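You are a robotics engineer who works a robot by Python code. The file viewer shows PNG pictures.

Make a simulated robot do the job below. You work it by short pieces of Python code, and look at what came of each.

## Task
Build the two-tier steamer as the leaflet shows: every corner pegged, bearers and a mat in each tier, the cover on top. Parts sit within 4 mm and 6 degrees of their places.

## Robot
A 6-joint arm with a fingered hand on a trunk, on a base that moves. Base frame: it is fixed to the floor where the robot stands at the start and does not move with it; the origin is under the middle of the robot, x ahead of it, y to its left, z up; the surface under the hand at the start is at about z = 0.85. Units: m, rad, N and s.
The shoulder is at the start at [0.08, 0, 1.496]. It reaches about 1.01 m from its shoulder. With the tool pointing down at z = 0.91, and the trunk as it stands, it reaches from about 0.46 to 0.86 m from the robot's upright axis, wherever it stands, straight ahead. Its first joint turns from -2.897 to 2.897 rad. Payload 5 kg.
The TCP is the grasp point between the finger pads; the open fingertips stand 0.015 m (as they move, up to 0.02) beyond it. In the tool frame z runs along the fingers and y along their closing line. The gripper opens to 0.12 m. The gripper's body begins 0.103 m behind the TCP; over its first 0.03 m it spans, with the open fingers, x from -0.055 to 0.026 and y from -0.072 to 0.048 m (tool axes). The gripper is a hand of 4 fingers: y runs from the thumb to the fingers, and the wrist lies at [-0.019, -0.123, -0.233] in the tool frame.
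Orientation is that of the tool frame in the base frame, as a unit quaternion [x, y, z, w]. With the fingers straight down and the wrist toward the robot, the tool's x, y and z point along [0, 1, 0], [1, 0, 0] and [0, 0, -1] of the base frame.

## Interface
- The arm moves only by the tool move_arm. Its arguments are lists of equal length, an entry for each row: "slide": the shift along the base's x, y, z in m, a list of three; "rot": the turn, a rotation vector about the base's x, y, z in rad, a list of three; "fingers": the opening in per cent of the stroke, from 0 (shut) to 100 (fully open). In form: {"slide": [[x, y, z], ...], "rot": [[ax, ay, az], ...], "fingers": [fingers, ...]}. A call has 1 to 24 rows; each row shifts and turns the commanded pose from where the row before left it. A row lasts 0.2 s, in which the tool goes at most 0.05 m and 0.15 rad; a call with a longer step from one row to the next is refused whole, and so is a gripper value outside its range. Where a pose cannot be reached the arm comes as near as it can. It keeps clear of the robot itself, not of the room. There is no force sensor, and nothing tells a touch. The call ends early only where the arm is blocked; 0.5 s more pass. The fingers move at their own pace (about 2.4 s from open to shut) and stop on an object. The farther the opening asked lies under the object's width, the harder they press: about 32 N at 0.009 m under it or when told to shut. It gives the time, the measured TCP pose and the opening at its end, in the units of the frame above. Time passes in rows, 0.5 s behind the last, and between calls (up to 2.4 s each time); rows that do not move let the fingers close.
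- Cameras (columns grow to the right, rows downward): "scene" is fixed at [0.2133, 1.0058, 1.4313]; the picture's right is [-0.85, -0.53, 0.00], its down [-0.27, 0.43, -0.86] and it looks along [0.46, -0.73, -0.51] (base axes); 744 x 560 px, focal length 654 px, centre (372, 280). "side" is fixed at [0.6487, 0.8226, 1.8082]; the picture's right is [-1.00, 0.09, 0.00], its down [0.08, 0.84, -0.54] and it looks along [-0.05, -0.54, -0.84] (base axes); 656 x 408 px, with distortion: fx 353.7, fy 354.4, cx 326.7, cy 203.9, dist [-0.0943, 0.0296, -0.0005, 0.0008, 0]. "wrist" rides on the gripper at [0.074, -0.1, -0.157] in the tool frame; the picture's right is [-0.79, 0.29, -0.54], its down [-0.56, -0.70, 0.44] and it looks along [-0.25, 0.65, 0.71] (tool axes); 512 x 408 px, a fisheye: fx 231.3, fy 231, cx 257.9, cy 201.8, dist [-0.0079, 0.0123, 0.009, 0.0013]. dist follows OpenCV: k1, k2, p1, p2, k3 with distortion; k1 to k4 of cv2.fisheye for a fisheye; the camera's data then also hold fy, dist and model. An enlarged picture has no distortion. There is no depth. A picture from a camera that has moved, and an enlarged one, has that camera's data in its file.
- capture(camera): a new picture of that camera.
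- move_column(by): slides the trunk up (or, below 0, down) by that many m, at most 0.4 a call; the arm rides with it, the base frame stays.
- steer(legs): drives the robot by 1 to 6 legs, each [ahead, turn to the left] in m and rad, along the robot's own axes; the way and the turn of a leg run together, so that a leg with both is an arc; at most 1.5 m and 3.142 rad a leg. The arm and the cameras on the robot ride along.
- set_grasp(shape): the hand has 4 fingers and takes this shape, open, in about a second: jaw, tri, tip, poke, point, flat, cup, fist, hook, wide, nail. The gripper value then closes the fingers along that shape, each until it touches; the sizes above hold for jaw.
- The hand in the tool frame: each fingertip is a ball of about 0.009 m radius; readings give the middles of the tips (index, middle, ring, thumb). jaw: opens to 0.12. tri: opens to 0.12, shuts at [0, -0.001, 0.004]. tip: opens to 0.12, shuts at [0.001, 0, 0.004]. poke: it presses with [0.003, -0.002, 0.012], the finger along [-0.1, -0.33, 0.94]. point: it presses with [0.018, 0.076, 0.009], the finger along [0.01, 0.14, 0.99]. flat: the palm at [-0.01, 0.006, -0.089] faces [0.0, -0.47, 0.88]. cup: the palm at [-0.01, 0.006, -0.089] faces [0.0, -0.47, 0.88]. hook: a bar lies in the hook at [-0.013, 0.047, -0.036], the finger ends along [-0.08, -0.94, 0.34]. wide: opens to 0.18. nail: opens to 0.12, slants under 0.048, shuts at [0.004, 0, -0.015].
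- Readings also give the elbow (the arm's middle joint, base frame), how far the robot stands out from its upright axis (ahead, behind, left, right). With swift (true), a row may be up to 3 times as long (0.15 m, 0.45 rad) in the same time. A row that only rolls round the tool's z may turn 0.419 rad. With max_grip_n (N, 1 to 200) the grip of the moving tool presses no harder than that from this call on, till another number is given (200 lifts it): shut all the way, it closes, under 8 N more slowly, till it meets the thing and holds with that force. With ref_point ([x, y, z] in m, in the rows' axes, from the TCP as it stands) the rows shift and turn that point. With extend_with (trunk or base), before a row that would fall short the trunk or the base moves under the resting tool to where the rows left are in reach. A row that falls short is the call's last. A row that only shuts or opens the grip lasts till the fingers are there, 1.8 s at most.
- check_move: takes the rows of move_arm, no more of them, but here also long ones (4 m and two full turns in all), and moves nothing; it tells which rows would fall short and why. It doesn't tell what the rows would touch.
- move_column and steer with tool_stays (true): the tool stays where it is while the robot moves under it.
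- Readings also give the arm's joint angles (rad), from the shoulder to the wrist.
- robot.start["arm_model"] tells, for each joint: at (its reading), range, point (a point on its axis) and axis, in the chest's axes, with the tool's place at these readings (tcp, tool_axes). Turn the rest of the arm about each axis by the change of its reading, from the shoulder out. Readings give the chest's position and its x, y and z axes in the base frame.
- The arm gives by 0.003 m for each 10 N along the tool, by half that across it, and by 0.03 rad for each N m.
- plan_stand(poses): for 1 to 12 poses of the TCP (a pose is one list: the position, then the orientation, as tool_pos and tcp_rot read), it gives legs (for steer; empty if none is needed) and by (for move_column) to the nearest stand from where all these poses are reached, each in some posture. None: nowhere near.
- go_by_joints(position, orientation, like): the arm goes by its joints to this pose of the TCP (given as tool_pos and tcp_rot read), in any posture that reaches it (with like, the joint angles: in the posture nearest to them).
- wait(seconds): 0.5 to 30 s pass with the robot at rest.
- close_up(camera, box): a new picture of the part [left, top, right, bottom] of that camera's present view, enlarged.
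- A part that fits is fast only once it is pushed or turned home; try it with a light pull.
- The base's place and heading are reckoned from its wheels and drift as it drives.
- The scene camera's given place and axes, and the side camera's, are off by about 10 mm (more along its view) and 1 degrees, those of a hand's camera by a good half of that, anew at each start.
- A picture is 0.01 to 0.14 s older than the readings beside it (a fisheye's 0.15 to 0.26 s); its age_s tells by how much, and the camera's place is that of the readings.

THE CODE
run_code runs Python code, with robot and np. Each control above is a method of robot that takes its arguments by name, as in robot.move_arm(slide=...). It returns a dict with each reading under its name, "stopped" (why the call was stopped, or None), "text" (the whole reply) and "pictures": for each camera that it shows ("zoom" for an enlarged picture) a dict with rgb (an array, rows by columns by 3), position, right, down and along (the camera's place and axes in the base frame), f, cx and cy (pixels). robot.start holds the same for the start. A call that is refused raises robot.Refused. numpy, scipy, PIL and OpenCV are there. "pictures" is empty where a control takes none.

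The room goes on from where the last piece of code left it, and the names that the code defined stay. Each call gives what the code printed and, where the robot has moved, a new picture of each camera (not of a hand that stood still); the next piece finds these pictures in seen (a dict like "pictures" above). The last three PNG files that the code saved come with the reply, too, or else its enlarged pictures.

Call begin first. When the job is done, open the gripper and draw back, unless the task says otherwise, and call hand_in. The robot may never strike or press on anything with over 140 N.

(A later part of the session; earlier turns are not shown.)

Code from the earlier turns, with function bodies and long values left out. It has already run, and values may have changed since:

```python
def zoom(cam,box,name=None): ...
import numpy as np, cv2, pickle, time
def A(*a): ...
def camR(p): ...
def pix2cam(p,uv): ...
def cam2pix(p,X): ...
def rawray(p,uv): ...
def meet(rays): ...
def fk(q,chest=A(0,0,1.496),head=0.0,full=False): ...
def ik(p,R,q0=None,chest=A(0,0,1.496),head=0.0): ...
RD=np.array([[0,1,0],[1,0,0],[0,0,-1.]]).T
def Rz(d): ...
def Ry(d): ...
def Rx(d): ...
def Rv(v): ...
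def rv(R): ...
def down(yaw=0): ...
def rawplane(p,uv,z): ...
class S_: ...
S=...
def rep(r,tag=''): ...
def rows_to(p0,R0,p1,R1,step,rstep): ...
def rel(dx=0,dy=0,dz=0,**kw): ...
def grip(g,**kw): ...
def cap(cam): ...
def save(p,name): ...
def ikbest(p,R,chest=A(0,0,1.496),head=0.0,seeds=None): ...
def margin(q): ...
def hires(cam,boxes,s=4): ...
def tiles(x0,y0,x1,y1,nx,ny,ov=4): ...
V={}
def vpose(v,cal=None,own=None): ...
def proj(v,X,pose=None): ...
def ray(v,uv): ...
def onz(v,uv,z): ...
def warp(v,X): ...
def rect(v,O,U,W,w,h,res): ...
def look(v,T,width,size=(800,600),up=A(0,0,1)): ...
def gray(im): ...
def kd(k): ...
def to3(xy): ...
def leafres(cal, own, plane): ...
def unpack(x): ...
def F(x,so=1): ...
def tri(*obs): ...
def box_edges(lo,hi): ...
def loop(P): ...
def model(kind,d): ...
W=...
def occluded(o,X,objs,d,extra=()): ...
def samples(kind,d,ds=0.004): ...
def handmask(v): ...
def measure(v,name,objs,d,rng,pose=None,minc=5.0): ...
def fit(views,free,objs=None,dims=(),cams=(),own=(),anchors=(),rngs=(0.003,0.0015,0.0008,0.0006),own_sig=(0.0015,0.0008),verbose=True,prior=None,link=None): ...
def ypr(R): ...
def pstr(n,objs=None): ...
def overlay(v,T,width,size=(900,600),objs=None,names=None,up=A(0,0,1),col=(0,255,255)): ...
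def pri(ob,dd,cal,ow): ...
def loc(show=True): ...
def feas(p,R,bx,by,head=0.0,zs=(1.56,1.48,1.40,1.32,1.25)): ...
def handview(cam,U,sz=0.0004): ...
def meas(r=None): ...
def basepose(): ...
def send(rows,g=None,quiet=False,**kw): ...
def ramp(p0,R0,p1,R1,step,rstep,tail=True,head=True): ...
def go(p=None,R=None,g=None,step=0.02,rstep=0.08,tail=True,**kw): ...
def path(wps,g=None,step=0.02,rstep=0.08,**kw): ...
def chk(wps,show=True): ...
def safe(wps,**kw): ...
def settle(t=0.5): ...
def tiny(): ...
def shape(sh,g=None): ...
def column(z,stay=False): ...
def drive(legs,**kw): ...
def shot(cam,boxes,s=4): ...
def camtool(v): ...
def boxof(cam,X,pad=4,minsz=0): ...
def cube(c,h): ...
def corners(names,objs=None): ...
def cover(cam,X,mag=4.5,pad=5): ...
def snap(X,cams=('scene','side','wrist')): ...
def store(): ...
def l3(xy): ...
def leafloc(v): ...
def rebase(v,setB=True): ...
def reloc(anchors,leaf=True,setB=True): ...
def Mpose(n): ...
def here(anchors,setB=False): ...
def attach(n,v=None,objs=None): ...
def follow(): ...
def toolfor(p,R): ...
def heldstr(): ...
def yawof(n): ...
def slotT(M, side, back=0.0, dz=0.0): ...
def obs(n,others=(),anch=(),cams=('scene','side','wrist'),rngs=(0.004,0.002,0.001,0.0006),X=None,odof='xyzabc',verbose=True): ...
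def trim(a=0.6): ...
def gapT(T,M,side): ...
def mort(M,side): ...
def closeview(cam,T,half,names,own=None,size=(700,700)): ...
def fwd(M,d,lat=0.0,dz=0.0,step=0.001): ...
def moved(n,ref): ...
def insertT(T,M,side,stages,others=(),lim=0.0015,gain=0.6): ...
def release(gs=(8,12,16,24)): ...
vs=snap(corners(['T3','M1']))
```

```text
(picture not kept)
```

```python
V['w9']=shot('wrist',tiles(110,15,340,260,2,2),4); V['w9']['own']=vs[2]['own'].copy()
store()
def pickboard(n,anch,zc,off=0.0003,g0=21,force=20):
    grip(g0,quiet=True)
    p,y=Mpose(n); y=y%180; PG=A(p[0],p[1],p[2]+0.035-0.010); RG=down(y-90)
    column(zc,stay=True)
    safe([((PG[0]-0.03,PG[1]-0.05,1.0),RG),(PG+A(0,0,0.04),RG)])
    here([n]+anch); 
    if not chk([(PG,RG),(PG+A(0,0,0.1),RG)]): raise RuntimeError
    go(PG+A(off,0,0),RG,step=0.004)
    r=grip(0,max_grip_n=force); r=settle(); print(r['grip_width'],r['fingertips']); attach(n)
    rel(dz=0.025,step=0.003); rel(dz=0.07,step=0.01)
    return obs(n,anch=anch,rngs=(0.006,0.003,0.0015,0.0007))
safe([((0.54,0.05,1.0),S.R),((0.55,0.30,1.015),down(0.6))],rstep=0.1)
vs=pickboard('T2',['T1','M4','T4'],1.36)
save(overlay(vs[0],W['T2'][1],0.32,(600,420),names=['T2']),'a.png')
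```

```text
t=273.0 p [0.5508 0.2981 1.0152] err mm [ 0.8 -1.9  0.2] rot err deg [-0.32 -0.   -0.39] w 0.0286 
column 1.363 t=277.1 p [0.5506 0.2962 1.0173] err mm [ 0.6 -3.8  2.3] rot err deg [ 0.   -0.16 -0.07] w 0.0234 
 t=281.3 p [0.6675 0.5128 0.9598] err mm [ 0.6 -1.3  0.7] rot err deg [-0.08 -0.08 -0.08] w 0.0234 
true-cmd [ 1.12 -1.92  0.02] [-0.18 -0.26 -0.05]
every row is in reach
 t=284.9 p [0.6659 0.5134 0.9193] err mm [-1.3 -0.7  0.2] rot err deg [0.24 0.08 0.  ] w 0.0234 
 t=286.0 p [0.6661 0.5133 0.9193] err mm [-1.1 -0.8  0.2] rot err deg [0.24 0.08 0.08] w 0.0074 
0.0074 [[0.0067, 0.0125, 0.0049], [-0.0144, 0.0131, 0.0053], [-0.036, 0.0129, -0.0003], [0.0005, -0.0137, 0.005]]
 t=289.1 p [0.6667 0.5129 0.9458] err mm [-0.5 -1.2  1.7] rot err deg [ 0.24  0.08 -0.08] w 0.0074 
 t=292.2 p [0.6667 0.5129 1.014 ] err mm [-0.5 -1.2 -0.1] rot err deg [ 0.24  0.08 -0.08] w 0.0069 
T2 p(mm) [668.  513.5 989.1] ypr [87.92 -0.09  0.24] | sc:150/167 si:71/113 wr:134/154 | sd [0.1 0.1 0.1 0.8 2.3 0.6]
own 2 [-0.05 -0.05  0.11] [0.67 0.87 0.08]
T2 in tool [ 0.1  0.4 24.8], rot [ 0.2  -0.18  2.67] | true-cmd [ 0.38 -0.82 -0.18] [ 0.28  0.03 -0.02]
at 293 s; pictures: scene, wrist, side, a.png
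```

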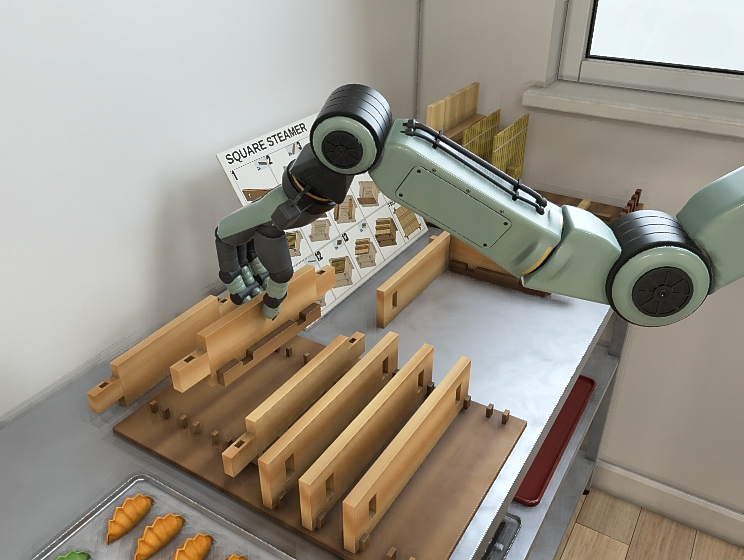

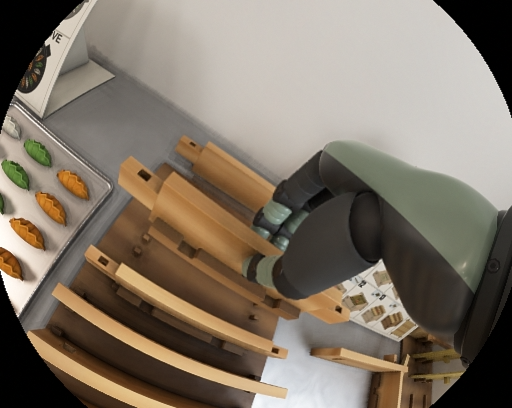

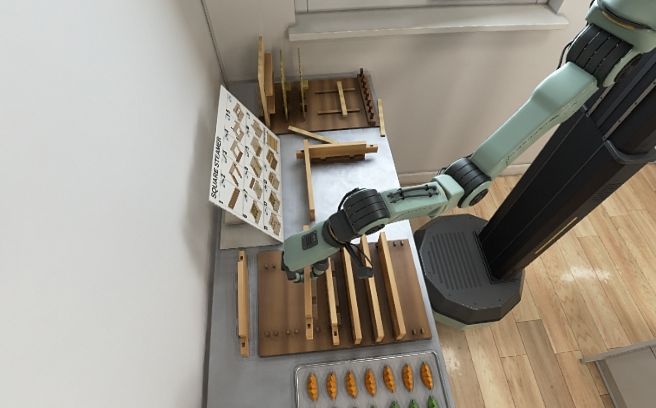

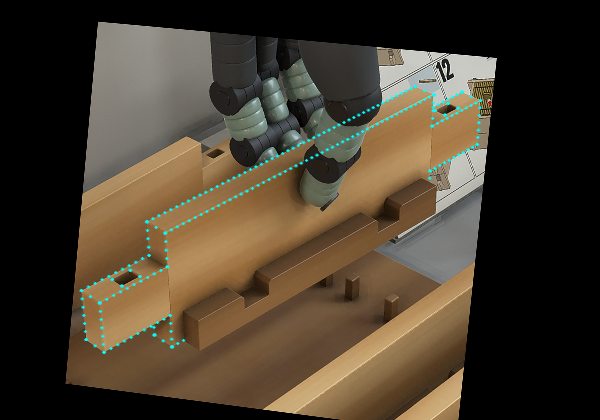

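```python
trim(0.5)
safe([((0.55,0.30,1.012),S.R)])
column(1.555,stay=True)
pT,RT=slotT('M1',+1,back=0.042+0.015,dz=0.02); tp,tR=toolfor(pT,RT); print(ypr(tR@RD.T))
wps=[((0.51,0.26,1.005),down(45)),((tp[0],tp[1],1.0),tR),(tp,tR)]
safe(wps,step=0.015,rstep=0.06)
vs=obs('T2',['M1'],anch=['M2','M3','M4']); gapT('T2','M1',1)
save(overlay(vs[0],(0.55,0.2,0.9),0.32,(700,480),names=['T2','M1']),'a.png')
save(overlay(vs[2],(0.55,0.24,0.9),0.36,(700,480),names=['T2','M1']),'b.png')
```

```text
t=296.6 p [0.5489 0.3    1.0127] err mm [-1.1 -0.   0.7] rot err deg [-0.2   0.37 -0.06] w 0.0069 
column 1.554 t=300.0 p [0.5486 0.2996 1.0124] err mm [-1.4 -0.4  0.4] rot err deg [-0.2   0.37 -0.06] w 0.0072 
[93.561  -0.2029  0.1728]
 t=308.5 p [0.4778 0.2354 0.9304] err mm [-4.  -0.7  1.4] rot err deg [-0.08 -0.18  0.06] w 0.0071 
T2 p(mm) [480.3 235.5 906.4] ypr [-179.02    1.18    0.44] | sc:168/204 si:169/205 wr:134/152 | sd [0.1 0.1 0.1 2.  0.7 0.6]
M1 p(mm) [645.1 134.  884.4] ypr [90.81  0.07  0.14] | sc:140/150 si:142/191 wr:66/73 | sd [0.1 0.1 0.1 1.  1.6 0.5]
own 2 [0.05 0.   0.1 ] [ 0.94 -2.13  0.17]
T2 in tool [-0.5 -0.2 24.9], rot [ 0.61 -1.13  2.64] | true-cmd [-2.05 -0.62  2.31] [-0.04 -0.22  0.06]
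T2 in M1: tip depth -16.4 (home 42)  lat -0.89 vert 24.96 | shoulder lat -1.02 vert 23.99 | yaw,pitch,roll [ 0.17 -1.32 -0.37]
at 309 s; pictures: scene, wrist, side, a.png, b.png
```

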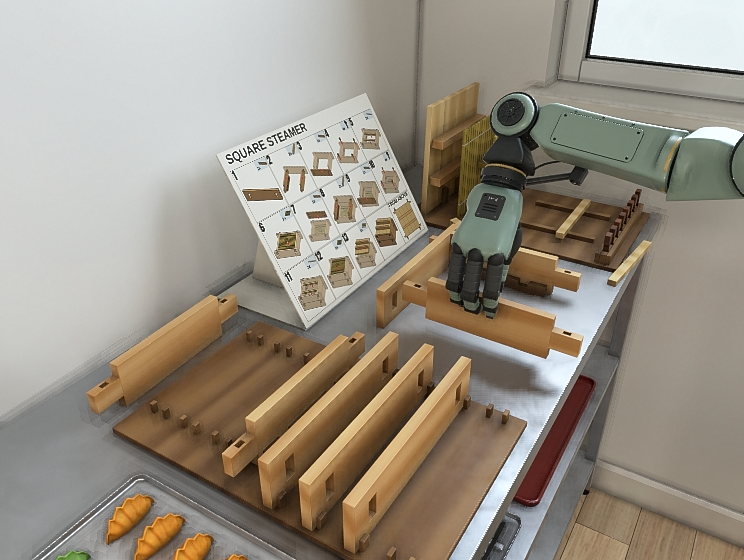

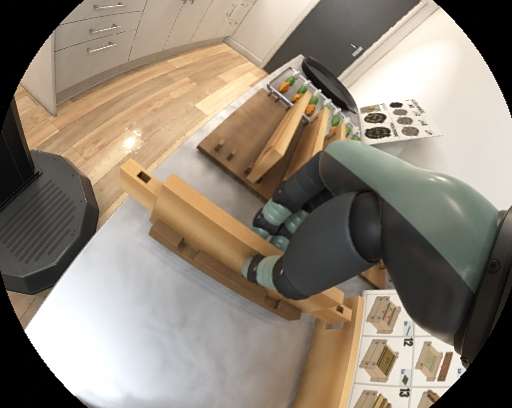

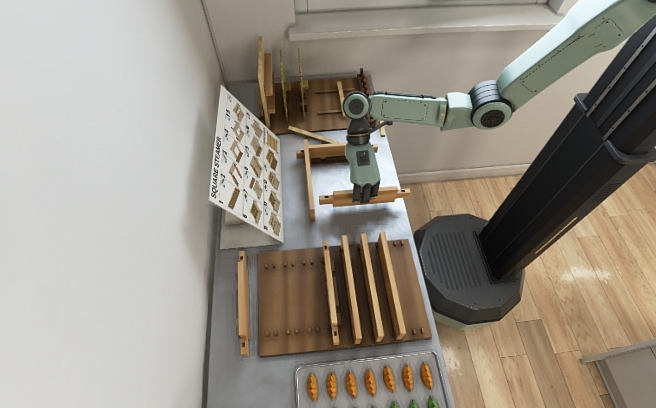

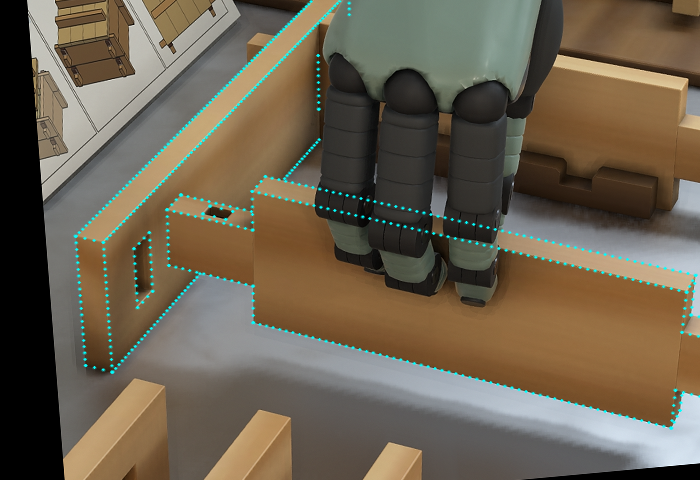

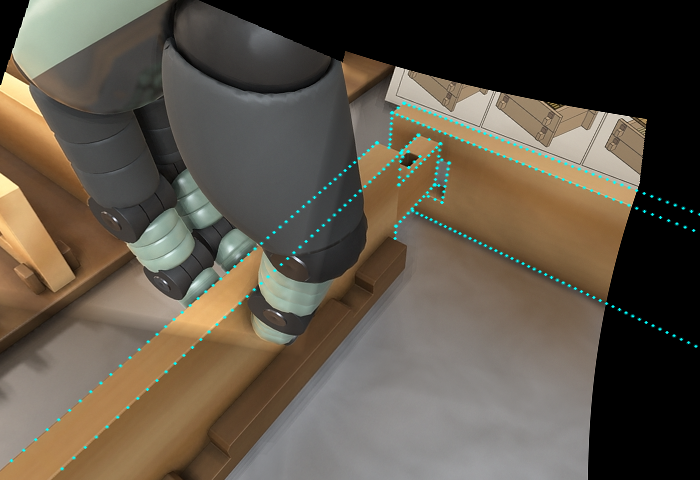

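```python
trim(0.8)
pT,RT=slotT('M1',1,back=0.042+0.007,dz=0.002); go(*toolfor(pT,RT),step=0.004,rstep=0.005)
vs=obs('T2',['M1'],anch=['M2','M3','M4'],verbose=False); gapT('T2','M1',1); print(S.dev)
trim(0.6)
pT,RT=slotT('M1',1,back=0.042+0.003,dz=-0.0004); go(*toolfor(pT,RT),step=0.001,rstep=0.002)
vs=obs('T2',['M1'],anch=['M2','M3','M4']); gapT('T2','M1',1)
l,v=closeview('wrist',mort('M1',1),0.022,['T2','M1'],vs[2]['own'],size=(500,500)); l2,v2=closeview('scene',mort('M1',1),0.022,['T2','M1'],size=(500,500))
save(np.hstack([l['rgb'],l2['rgb']]),'a.png')
```

```text
t=311.2 p [0.4881 0.2372 0.9114] err mm [-1.5  0.4  0.1] rot err deg [0.09 0.01 0.17] w 0.0067 
T2 in M1: tip depth -5.7 (home 42)  lat -0.90 vert 2.56 | shoulder lat -0.49 vert 2.17 | yaw,pitch,roll [-0.57 -0.53  0.49]
(array([ 0.    ,  0.0003, -0.0004]), array([ 0.0019, -0.0031,  0.0024]))
 t=313.1 p [0.4901 0.2373 0.9092] err mm [-2.4  0.5  0.1] rot err deg [ 0.15  0.02 -0.07] w 0.0067 
T2 p(mm) [491.7 236.7 884.8] ypr [-179.29   -0.07   -0.1 ] | sc:172/203 si:151/205 wr:132/152 | sd [0.1 0.1 0.1 2.1 0.7 0.7]
M1 p(mm) [645.1 133.9 884.4] ypr [90.81  0.11  0.17] | sc:117/136 si:141/190 wr:59/75 | sd [0.1 0.1 0.1 1.  1.6 0.5]
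own 2 [ 0.04 -0.01  0.04] [1.4  0.07 1.09]
T2 in tool [-1.6 -0.2 24.9], rot [ 0.33 -1.28  3.31] | true-cmd [-1.9  -0.17  0.69] [ 0.1  -0.01 -0.13]
T2 in M1: tip depth -4.9 (home 42)  lat -0.29 vert 0.43 | shoulder lat -0.22 vert 0.35 | yaw,pitch,roll [-0.1 -0.1  0.2]
at 314 s; pictures: scene, wrist, side, a.png
```

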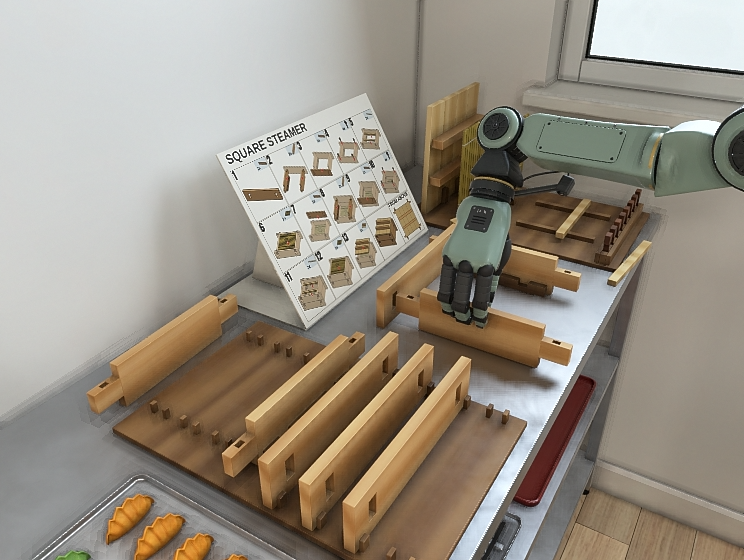

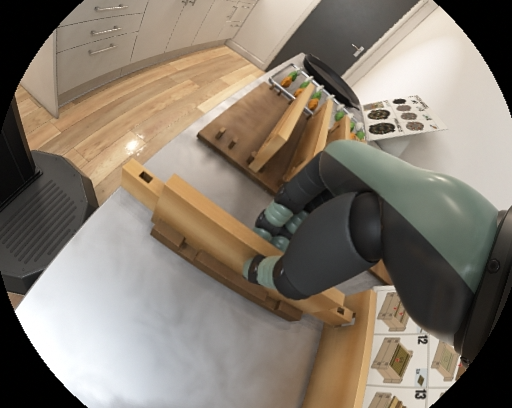

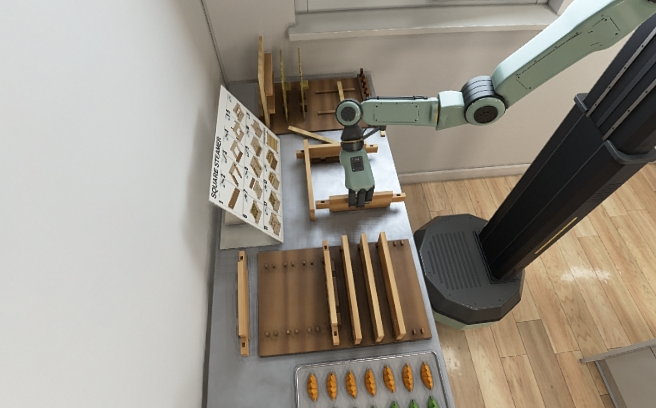

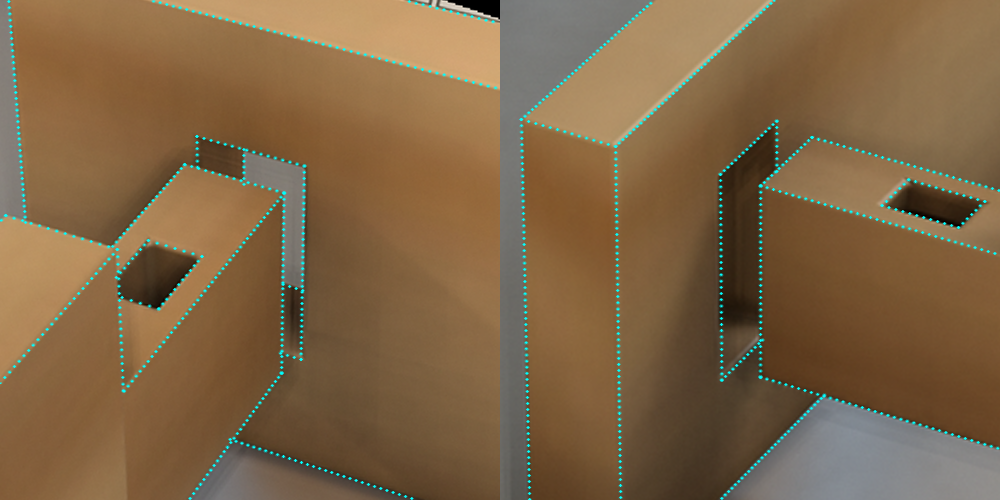

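```python
def lineup(T,M,side,others=(),anch=(),tol=0.00035,n=6,target=-0.0017,vt=0.0005):
    for i in range(n):
        tip,sh,e=gapT(T,M,side); depth=tip[0]+0.007
        if abs(tip[1])<tol and abs(tip[2])<vt and depth>target-0.0012: return True
        fwd(M,float(target-depth),lat=float(-0.7*tip[1]),dz=float(-0.7*max(tip[2],0)-(0.0002 if tip[2]>0.0002 else 0)))
        vs=obs(T,[M]+list(others),anch=anch,verbose=False); print('   ',heldstr(),'dev',np.round(S.dev[0]*1000,1))
    return False
if lineup('T2','M1',1,anch=['M2','M3']):
    vs=insertT('T2','M1',1,[0.004,0.004,0.008])
save(overlay(vs[0],mort('M1',1),0.12,(500,400),names=['T2','M1']),'a.png')
```

```text
T2 in M1: tip depth -4.9 (home 42)  lat -0.29 vert 0.43 | shoulder lat -0.22 vert 0.35 | yaw,pitch,roll [-0.1 -0.1  0.2]
 t=314.8 p [0.4958 0.2366 0.9093] err mm [ 0.  -0.4  0.7] rot err deg [-0.09  0.35 -0.07] w 0.0072 
    T2 in tool [-1.2 -0.4 24.8], rot [ 0.4  -1.68  1.85] dev [ 0.2 -0.4  0.5]
T2 in M1: tip depth -0.2 (home 42)  lat 2.97 vert -0.05 | shoulder lat 1.92 vert -0.20 | yaw,pitch,roll [ 1.44 -0.21 -0.06]
 t=316.2 p [0.4939 0.2348 0.908 ] err mm [-0.4 -0.1 -0.6] rot err deg [-0.09  0.24 -0.07] w 0.0069 
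    T2 in tool [-1.2 -0.3 24.8], rot [ 0.23 -1.73  1.96] dev [-0.7 -0.2  0.5]
T2 in M1: tip depth -2.5 (home 42)  lat 0.97 vert -0.08 | shoulder lat -0.01 vert -0.22 | yaw,pitch,roll [ 1.34 -0.19  0.18]
 t=317.4 p [0.4928 0.2339 0.909 ] err mm [-2.3 -0.4  0.4] rot err deg [ 0.02  0.47 -0.07] w 0.0076 
    T2 in tool [-1.  -0.4 24.7], rot [ 0.26 -1.74  2.06] dev [-0.7 -0.1  0.3]
T2 in M1: tip depth -2.0 (home 42)  lat 0.08 vert -0.05 | shoulder lat -0.83 vert -0.18 | yaw,pitch,roll [ 1.25 -0.18  0.12]
T2 in M1: tip depth -2.0 (home 42)  lat 0.08 vert -0.05 | shoulder lat -0.83 vert -0.18 | yaw,pitch,roll [ 1.25 -0.18  0.12]
 t=319.2 p [0.498  0.2348 0.909 ] err mm [-1.1  0.3  0.4] rot err deg [-0.1   0.47 -0.18] w 0.0076 
    M1 p(mm) [645.1 134.2 884.5] ypr [90.8   0.09  0.19] moved 0.2 dev [-0.4 -0.1  0.6]
T2 in M1: tip depth 2.3 (home 42)  lat -0.19 vert 0.03 | shoulder lat -1.03 vert -0.11 | yaw,pitch,roll [ 1.14 -0.19 -0.33]
 t=320.9 p [0.5006 0.2361 0.9095] err mm [-2.5  1.1  0.9] rot err deg [-0.1   0.58 -0.07] w 0.0076 
    M1 p(mm) [645.1 134.1 884.4] ypr [90.8   0.09  0.2 ] moved 0.1 dev [-1.3  1.   0.5]
T2 in M1: tip depth 5.3 (home 42)  lat 0.40 vert -0.03 | shoulder lat -0.19 vert -0.15 | yaw,pitch,roll [ 0.8  -0.17 -0.19]
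 t=323.5 p [0.5098 0.2347 0.9076] err mm [-1.3 -0.4 -1. ] rot err deg [-0.1   0.47 -0.18] w 0.0077 
    M1 p(mm) [645.1 134.2 884.4] ypr [90.79  0.07  0.19] moved 0.1 dev [-0.4  0.1  0.4]
T2 in M1: tip depth 14.2 (home 42)  lat -0.16 vert 0.03 | shoulder lat -0.88 vert -0.11 | yaw,pitch,roll [ 0.99 -0.2   0.14]
at 324 s; pictures: scene, wrist, side, a.png
```

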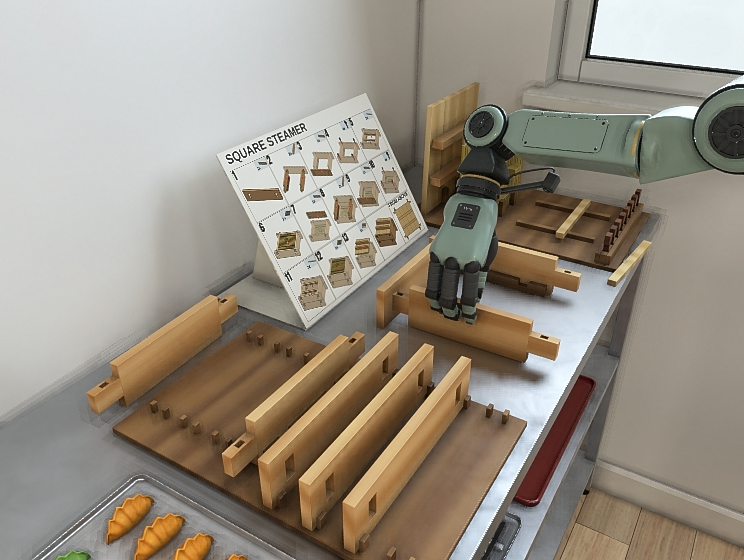

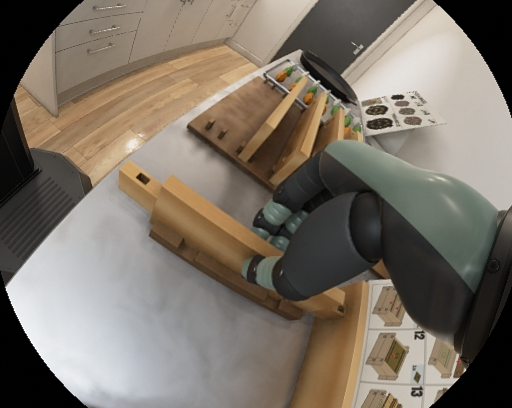

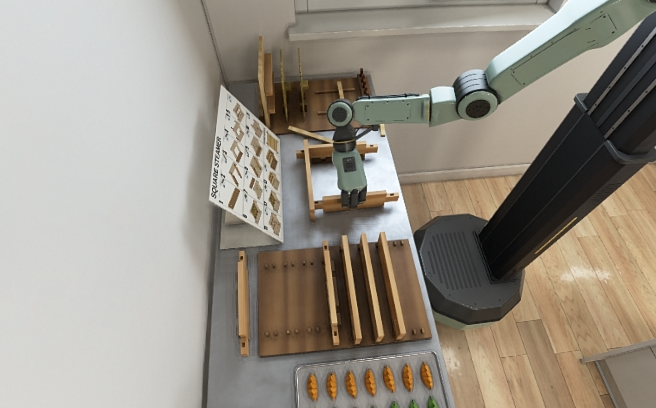

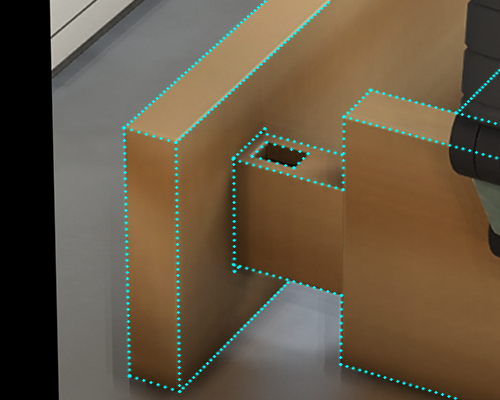

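```python
def turnabout(c,w,step=0.001,rstep=0.003):
    Rw=Rv(np.radians(w)); go(c+Rw@(S.p-c),Rw@S.R,step=step,rstep=rstep,tail=False)
turnabout(mort('M1',1)+A(0.007,0,0),[0,0,-0.9])
vs=obs('T2',['M1'],verbose=False); print(heldstr())
def insertT(T,M,side,stages,others=(),lim=0.0015,gain=0.6):
    for d in stages:
        tip,sh,e=gapT(T,M,side); ref=list(W[M]); depth=tip[0]+0.007
        a=np.clip((depth-0.007+d/2)/0.042,0,1); lat=tip[1]*(1-a)+sh[1]*a
        fwd(M,float(min(d,0.0425-depth)),lat=float(np.clip(-gain*lat,-0.0007,0.0007)))
        vs=obs(T,[M]+list(others),verbose=False); m=moved(M,ref); print('   ',pstr(M),'moved %.1f'%(m*1000),'dev',np.round(S.dev[0]*1000,1))
        if m>lim: break
    gapT(T,M,side); return vs
vs=insertT('T2','M1',1,[0.009,0.009,0.007,0.004])
save(overlay(vs[0],mort('M1',1),0.12,(500,400),names=['T2','M1']),'a.png')
```

```text
t=325.2 p [0.5097 0.2367 0.9083] err mm [-1.4 -0.4 -0.3] rot err deg [-0.1   0.35 -0.08] w 0.0077 
T2 in tool [-0.9 -0.6 24.6], rot [ 0.14 -1.7   1.96]
T2 in M1: tip depth 14.6 (home 42)  lat -0.26 vert 0.03 | shoulder lat -0.58 vert -0.09 | yaw,pitch,roll [ 0.43 -0.16  0.15]
 t=328.2 p [0.5187 0.2386 0.9087] err mm [-1.3  1.2  0.1] rot err deg [-0.1   0.35 -0.2 ] w 0.0071 
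    M1 p(mm) [645.3 133.9 884.3] ypr [90.77  0.09  0.2 ] moved 0.4 dev [-0.  -0.   0.5]
T2 in M1: tip depth 23.3 (home 42)  lat 0.48 vert 0.12 | shoulder lat 0.29 vert 0.00 | yaw,pitch,roll [ 0.26 -0.16  0.36]
 t=330.9 p [0.5275 0.2373 0.9083] err mm [-1.6 -0.1 -0.3] rot err deg [-0.1   0.35 -0.2 ] w 0.0064 
    M1 p(mm) [645.3 133.8 884.2] ypr [90.76  0.08  0.18] moved 0.1 dev [-0.8  0.2  0.4]
T2 in M1: tip depth 31.5 (home 42)  lat 0.72 vert 0.26 | shoulder lat 0.45 vert 0.11 | yaw,pitch,roll [ 0.38 -0.21  0.18]
 t=333.2 p [0.5358 0.2377 0.9098] err mm [-0.3  0.6  1.2] rot err deg [-0.22  0.35 -0.2 ] w 0.0063 
    M1 p(mm) [645.3 133.8 884.3] ypr [90.77  0.14  0.2 ] moved 0.3 dev [-0.8  0.3  0.5]
T2 in M1: tip depth 38.6 (home 42)  lat 0.67 vert 0.35 | shoulder lat 0.35 vert 0.18 | yaw,pitch,roll [ 0.44 -0.23  0.16]
 t=334.7 p [0.5379 0.2369 0.9084] err mm [-2.1  0.  -0.2] rot err deg [-0.21  0.35 -0.08] w 0.0063 
    M1 p(mm) [645.2 134.1 884.4] ypr [90.74  0.14  0.22] moved 0.3 dev [-1.  -0.3  0.4]
T2 in M1: tip depth 42.1 (home 42)  lat -0.26 vert 0.09 | shoulder lat -0.61 vert -0.07 | yaw,pitch,roll [ 0.48 -0.21  0.3 ]
at 335 s; pictures: scene, wrist, side, a.png
```

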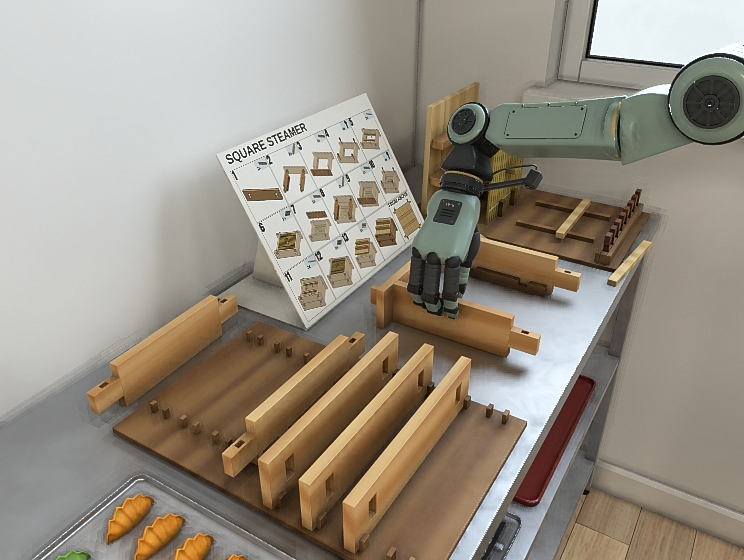

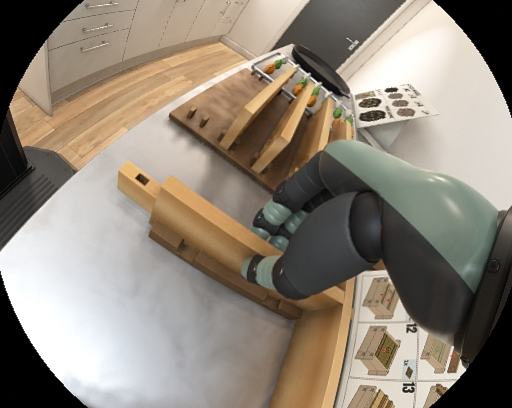

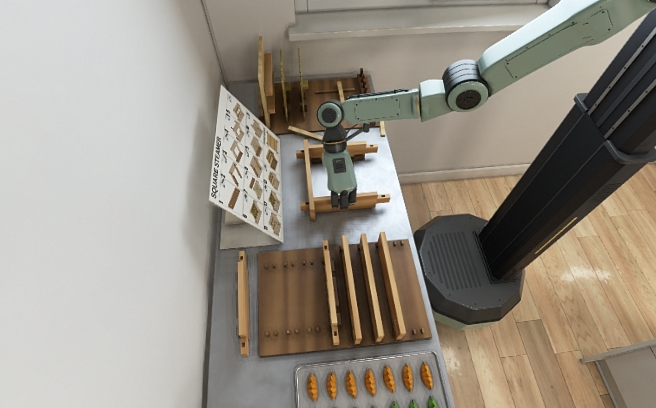

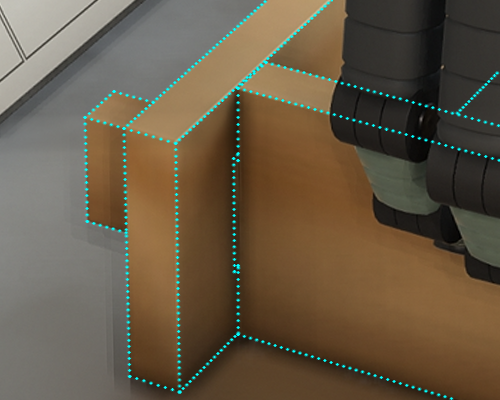

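```python
def tipof(T,s,x=0.140):
    k,p,R=W[T]; a=R[:,0]*np.sign(R[0,0]); return p+s*x*a
def span(TL,TR):
    d=tipof(TL,-1)-tipof(TR,-1); d2=tipof(TL,-1,0.098)-tipof(TR,-1,0.098)
    print('near tips',np.round(tipof(TL,-1)*1000,1),np.round(tipof(TR,-1)*1000,1),'span %.2f at shoulders %.2f'%(np.linalg.norm(d)*1000,np.linalg.norm(d2)*1000)); return np.linalg.norm(d)
vs=obs('T2',['M1','T3']); sp=span('T2','T3')
turnabout(mort('M1',1)+A(0.007,0,0),[0,0,-np.degrees((0.210-sp)/0.245)])
vs=obs('T2',['M1','T3'],verbose=False); sp=span('T2','T3'); gapT('T2','M1',1); gapT('T3','M1',-1); tiny()
```

```text
T2 p(mm) [539.1 235.9 883.9] ypr [-178.75    0.03   -0.06] | sc:140/175 si:141/183 wr:95/116 | sd [0.1 0.1 0.1 2.3 1.  0.9]
M1 p(mm) [645.2 133.8 884.2] ypr [90.76  0.12  0.21] | sc:78/96 si:161/179 wr:49/67 | sd [0.1 0.2 0.2 1.8 1.6 0.5]
T3 p(mm) [541.9  27.3 884.2] ypr [ 0.75 -0.05  0.32] | sc:108/120 si:117/162 | sd [0.1 0.2 0.2 4.1 2.  2. ]
own 2 [-0.04 -0.    0.02] [ 1.33 -1.   -0.39]
T2 in tool [-0.9 -0.4 25. ], rot [ 0.11 -1.76  1.87] | true-cmd [-1.14 -0.66  0.38] [-0.18  0.37 -0.12]
near tips [399.1 232.9 883.8] [401.9  25.5 884.1] span 207.43 at shoulders 207.80
 t=336.8 p [0.5387 0.2393 0.9093] err mm [-1.3  1.3  0.7] rot err deg [-0.11  0.36 -0.17] w 0.0064 
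near tips [399.  236.3 885.1] [401.9  25.5 884.1] span 210.79 at shoulders 210.71
T2 in M1: tip depth 41.3 (home 42)  lat 0.33 vert -0.09 | shoulder lat 0.27 vert 0.03 | yaw,pitch,roll [0.07 0.16 0.13]
T3 in M1: tip depth 42.2 (home 42)  lat 0.05 vert -0.13 | shoulder lat -0.08 vert -0.24 | yaw,pitch,roll [ 0.18 -0.14  0.45]
at 337 s; pictures: scene, wrist, side, t.png
```

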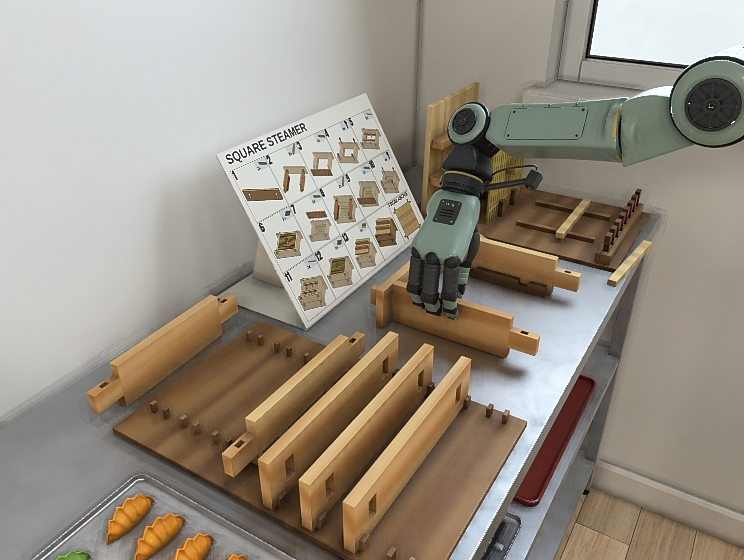

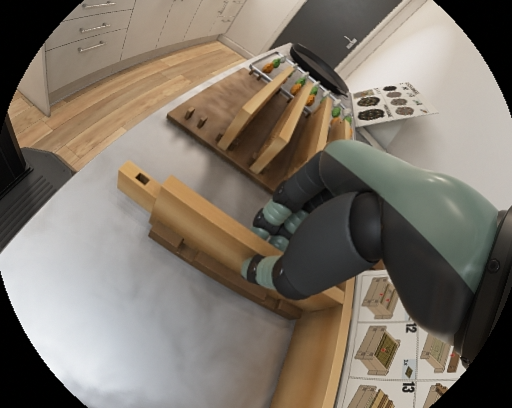

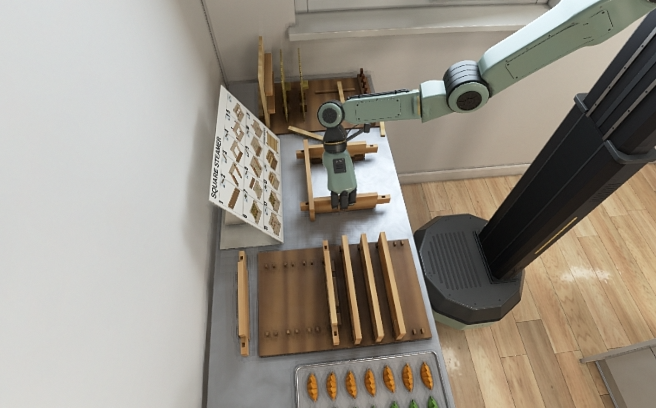

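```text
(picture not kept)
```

```python
fwd('M1',0.001,lat=-0.0003,dz=-0.0004)
release()
rel(dz=0.05,step=0.005)
safe([((0.50,0.20,1.0),down(45)),((0.50,0.06,1.0),down(0))],rstep=0.1)
def survey(names,anch=(),cams=('scene','side','wrist'),dof='xyzabc',**kw):
    vs=snap(corners(names),cams); wi=[i for i,v in enumerate(vs) if v['cam']=='wrist']
    fit(vs,{n:dof for n in names},anchors=anch,own=wi,own_sig=(0.004,0.003),**kw)
    if wi: rebase(vs[wi[0]],False)
    return vs
vs=survey(['M1','T2','T3']); span('T2','T3'); gapT('T2','M1',1); gapT('T3','M1',-1)
save(overlay(vs[2],(0.52,0.14,0.9),0.4,(800,600),names=['T2','M1','T3']),'a.png')
```

```text
t=338.1 p [0.5413 0.2383 0.9082] err mm [0.3 0.6 0. ] rot err deg [-0.11  0.36 -0.17] w 0.0064 
open 0.0302 [[0.0082, 0.0236, 0.005], [-0.0148, 0.0228, 0.0038], [-0.0354, 0.0237, -0.0001], [-0.0002, -0.0254, 0.0033]]
 t=344.6 p [0.5408 0.2389 0.9592] err mm [-0.2  1.2  1. ] rot err deg [-0.22  0.47 -0.17] w 0.0302 
 t=349.9 p [0.4987 0.0603 1.0009] err mm [-1.3  0.3  0.9] rot err deg [0.41 0.24 0.21] w 0.0303 
M1 p(mm) [646.7 134.  884.1] ypr [90.25  0.04 -0.1 ] | sc:139/148 si:158/188 wr:91/118 | sd [0.  0.1 0.1 0.9 1.4 0.4]
T2 p(mm) [541.3 238.  884. ] ypr [-179.69    0.01   -0.02] | sc:158/180 si:153/188 wr:118/142 | sd [0.1 0.1 0.1 2.2 0.8 0.8]
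T3 p(mm) [541.9  27.4 884.3] ypr [0.7  0.02 0.09] | sc:140/151 si:135/170 wr:100/117 | sd [0.1 0.1 0.1 3.  1.  1.1]
own 2 [-0.03 -0.08  0.04] [ 1.48 -0.33  0.04]
true-cmd [-0.3   0.12  1.06] [0.38 0.18 0.06]
near tips [401.3 237.3 884. ] [401.9  25.7 884.3] span 211.60 at shoulders 211.31
T2 in M1: tip depth 42.0 (home 42)  lat -0.33 vert -0.06 | shoulder lat -0.37 vert 0.00 | yaw,pitch,roll [0.06 0.09 0.05]
T3 in M1: tip depth 41.7 (home 42)  lat -0.00 vert -0.01 | shoulder lat -0.33 vert 0.08 | yaw,pitch,roll [0.45 0.12 0.13]
at 350 s; pictures: scene, wrist, side, a.png
```

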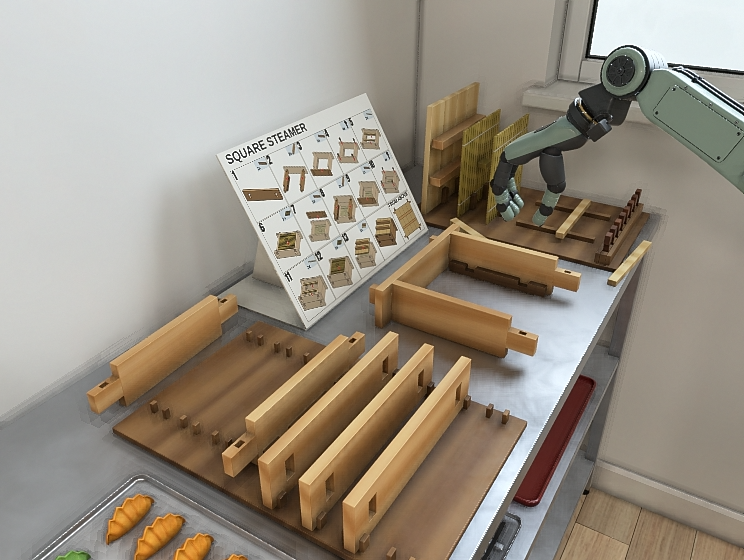

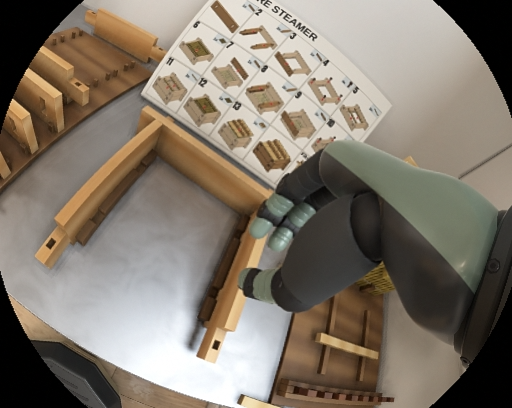

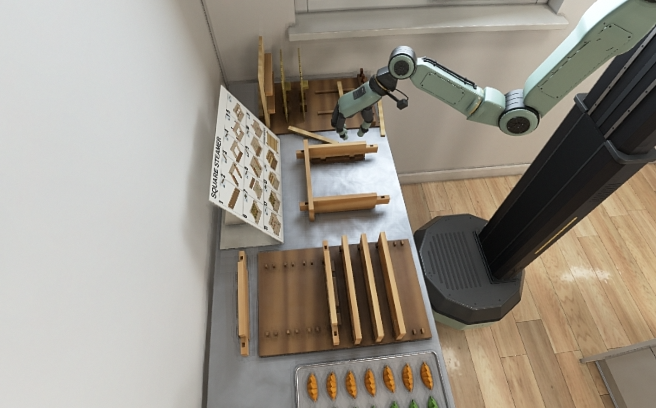

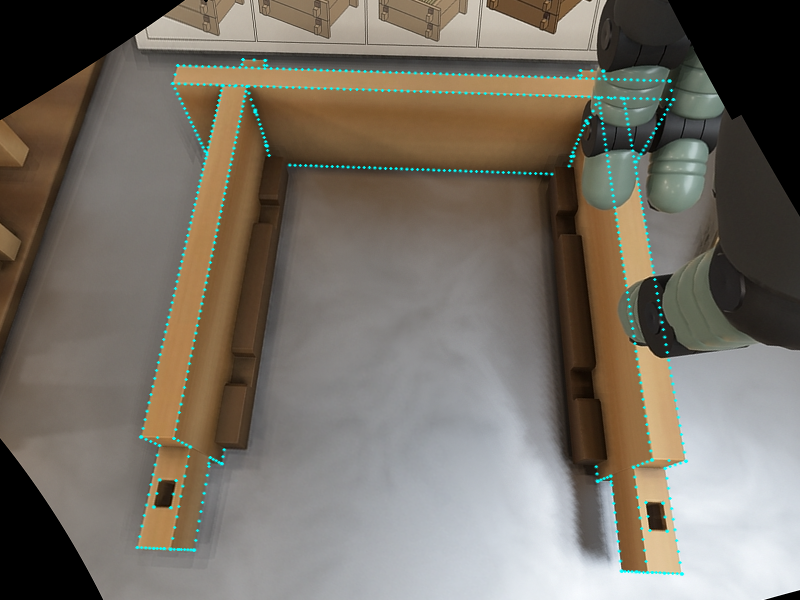

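```python
V['w10']=shot('wrist',tiles(230,270,410,408,2,1),4); V['w10']['own']=vs[2]['own'].copy(); store()
safe([((0.47,0.35,1.01),down(0.6))])
vs=pickboard('M2',['M3','M4','T1'],1.42,off=-0.0007,g0=22)
save(overlay(vs[0],W['M2'][1],0.32,(600,420),names=['M2']),'a.png')
```

```text
t=355.0 p [0.471  0.3519 1.0108] err mm [1.  1.9 0.8] rot err deg [-0.    0.16 -0.31] w 0.0303 
column 1.421 t=358.3 p [0.4698 0.3523 1.0116] err mm [-0.2  2.3  1.6] rot err deg [ 0.08  0.08 -0.31] w 0.0248 
 t=362.0 p [0.4505 0.5126 0.96  ] err mm [-0.1  0.8  0.8] rot err deg [-0.08  0.08 -0.32] w 0.0248 
true-cmd [0.67 0.49 1.18] [-0.07  0.09 -0.32]
every row is in reach
 t=365.3 p [0.4498 0.5132 0.9195] err mm [-0.1  1.4  0.3] rot err deg [-0.    0.16  0.25] w 0.0248 
 t=366.8 p [0.4505 0.5122 0.9184] err mm [ 0.6  0.4 -0.8] rot err deg [-0.16  0.16  0.41] w 0.0092 
0.0091 [[0.008, 0.0135, 0.0058], [-0.0137, 0.0138, 0.004], [-0.0363, 0.0128, -0.0003], [0.0014, -0.0134, 0.0028]]
 t=369.8 p [0.4489 0.514  0.943 ] err mm [-1.   2.2 -1.2] rot err deg [-0.    0.   -0.16] w 0.008 
 t=372.8 p [0.4483 0.513  1.0139] err mm [-1.6  1.2 -0.3] rot err deg [-0.08  0.08 -0.16] w 0.0079 
M2 p(mm) [452.7 512.5 988.9] ypr [88.54  0.19  0.49] | sc:64/189 si:51/147 wr:50/182 | sd [0.1 0.1 0.3 2.6 3.  1. ]
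own 2 [0.01 0.01 0.02] [ 0.2  -0.36 -0.01]
M2 in tool [-0.8  4.1 25.3], rot [ 0.45 -0.2   1.89] | true-cmd [-1.42  1.5   0.04] [ 0.01  0.05 -0.18]
at 373 s; pictures: scene, wrist, side, a.png
```

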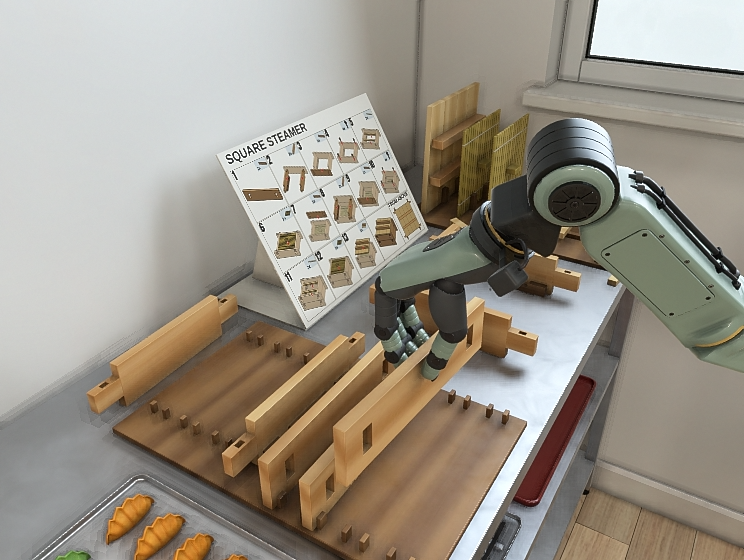

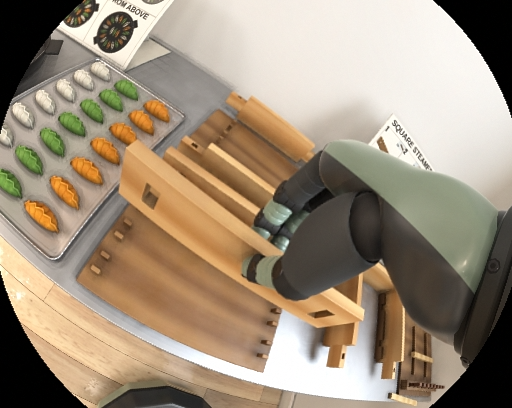

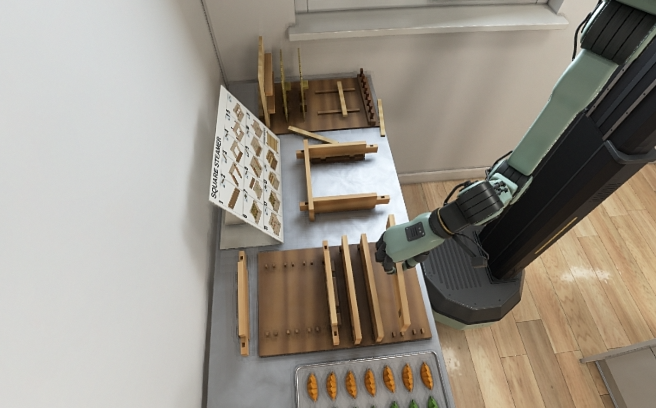

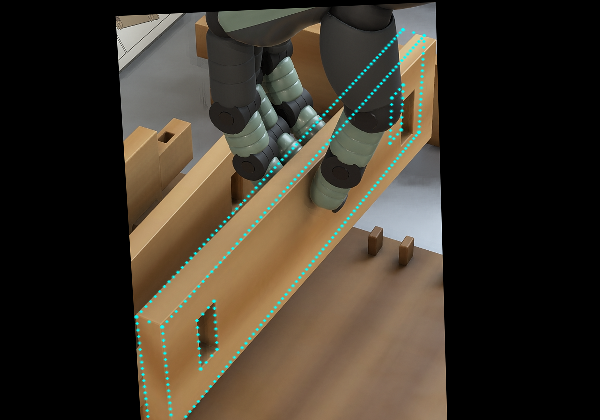

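```python
def score(MS,rs,n): 
    a=sum((np.abs(r)<0.0003).sum() for (vi,nn,m),r in zip(MS,rs) if nn==n); b=sum(m['n0'] for (vi,nn,m) in MS if nn==n); return a/max(b,1)
def multifit(vs,n,c,rots,shifts=((0,0,0),),rngs=(0.005,0.002,0.001)):
    k,p,R=W[n]; best=(-1,None)
    for w in rots:
      for sft in shifts:
        Rw=Rv(np.radians(w)); o=dict(W); o[n]=[k,c+Rw@(p-c)+A(*sft),Rw@R]
        try: MS,rs=fit(vs,{n:'xyzabc'},objs=o,rngs=rngs,verbose=False)
        except Exception as e: continue
        s=score(MS,rs,n)
        if s>best[0]: best=(s,o[n])
        if s>0.72: break
      if best[0]>0.72: break
    W[n]=best[1]; print('multifit',round(best[0],2)); return best[0]
def obs(n,others=(),anch=(),cams=('scene','side','wrist'),rngs=(0.004,0.002,0.001,0.0006),X=None,odof='xyzabc',verbose=True):
    follow(); X=corners([n]+list(others)) if X is None else X
    vs=snap(X,cams); wi=[i for i,v in enumerate(vs) if v['cam']=='wrist']
    fr={n:'xyzabc'}; fr.update({k:odof for k in others}); keep=dict(W)
    MS,rs=fit(vs,fr,anchors=anch,own=wi,own_sig=(0.003,0.002),rngs=rngs,verbose=verbose)
    if score(MS,rs,n)<0.55:
        W.update(keep)
        for i in wi: vs[i].pop('own',None)
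        multifit(vs,n,S.p,[(0,0,a) for a in (-2,2,-4,4,-6,6)]+[(a,0,b) for a in(-3,3) for b in (0,-3,3)]+[(0,a,b) for a in(-3,3) for b in (0,-3,3)])
        MS,rs=fit(vs,fr,anchors=anch,own=wi,own_sig=(0.003,0.002),rngs=rngs[1:],verbose=True)
        if score(MS,rs,n)<0.45: S.vs=vs; raise RuntimeError('poor fit')
    if wi:
        attach(n,vs[wi[0]]); p,R=camtool(vs[wi[0]]); S.dev=(p-S.p,rv(R@S.R.T))
        if verbose: print(heldstr(),'| true-cmd',np.round(S.dev[0]*1000,2),np.round(np.degrees(S.dev[1]),2))
    return vs
S.held=('M2',A(0,0,0.025),np.round(S.held[2]))
vs=obs('M2',anch=['M3','M4','T1'])
save(overlay(vs[0],W['M2'][1],0.32,(600,420),names=['M2']),'a.png')
```

```text
M2 p(mm) [450.6 512.3 988.7] ypr [89.78 -1.65  0.43] | sc:31/192 si:13/147 wr:49/182 | sd [0.1 0.3 0.3 3.3 3.6 1.4]
own 2 [-0.02  0.01 -0.04] [0.08 0.1  0.11]
multifit 0.82
M2 p(mm) [448.8 512.5 988.8] ypr [87.07 -0.04  0.98] | sc:152/184 si:123/143 wr:166/182 | sd [0.  0.1 0.1 1.  1.3 0.4]
own 2 [-0.02 -0.05  0.01] [ 0.24 -0.03 -0.59]
M2 in tool [-1.  0. 25.], rot [0.99 0.09 3.35] | true-cmd [-1.25  1.73 -0.4 ] [-0.02 -0.01 -0.19]
at 374 s; pictures: scene, wrist, side, a.png
```

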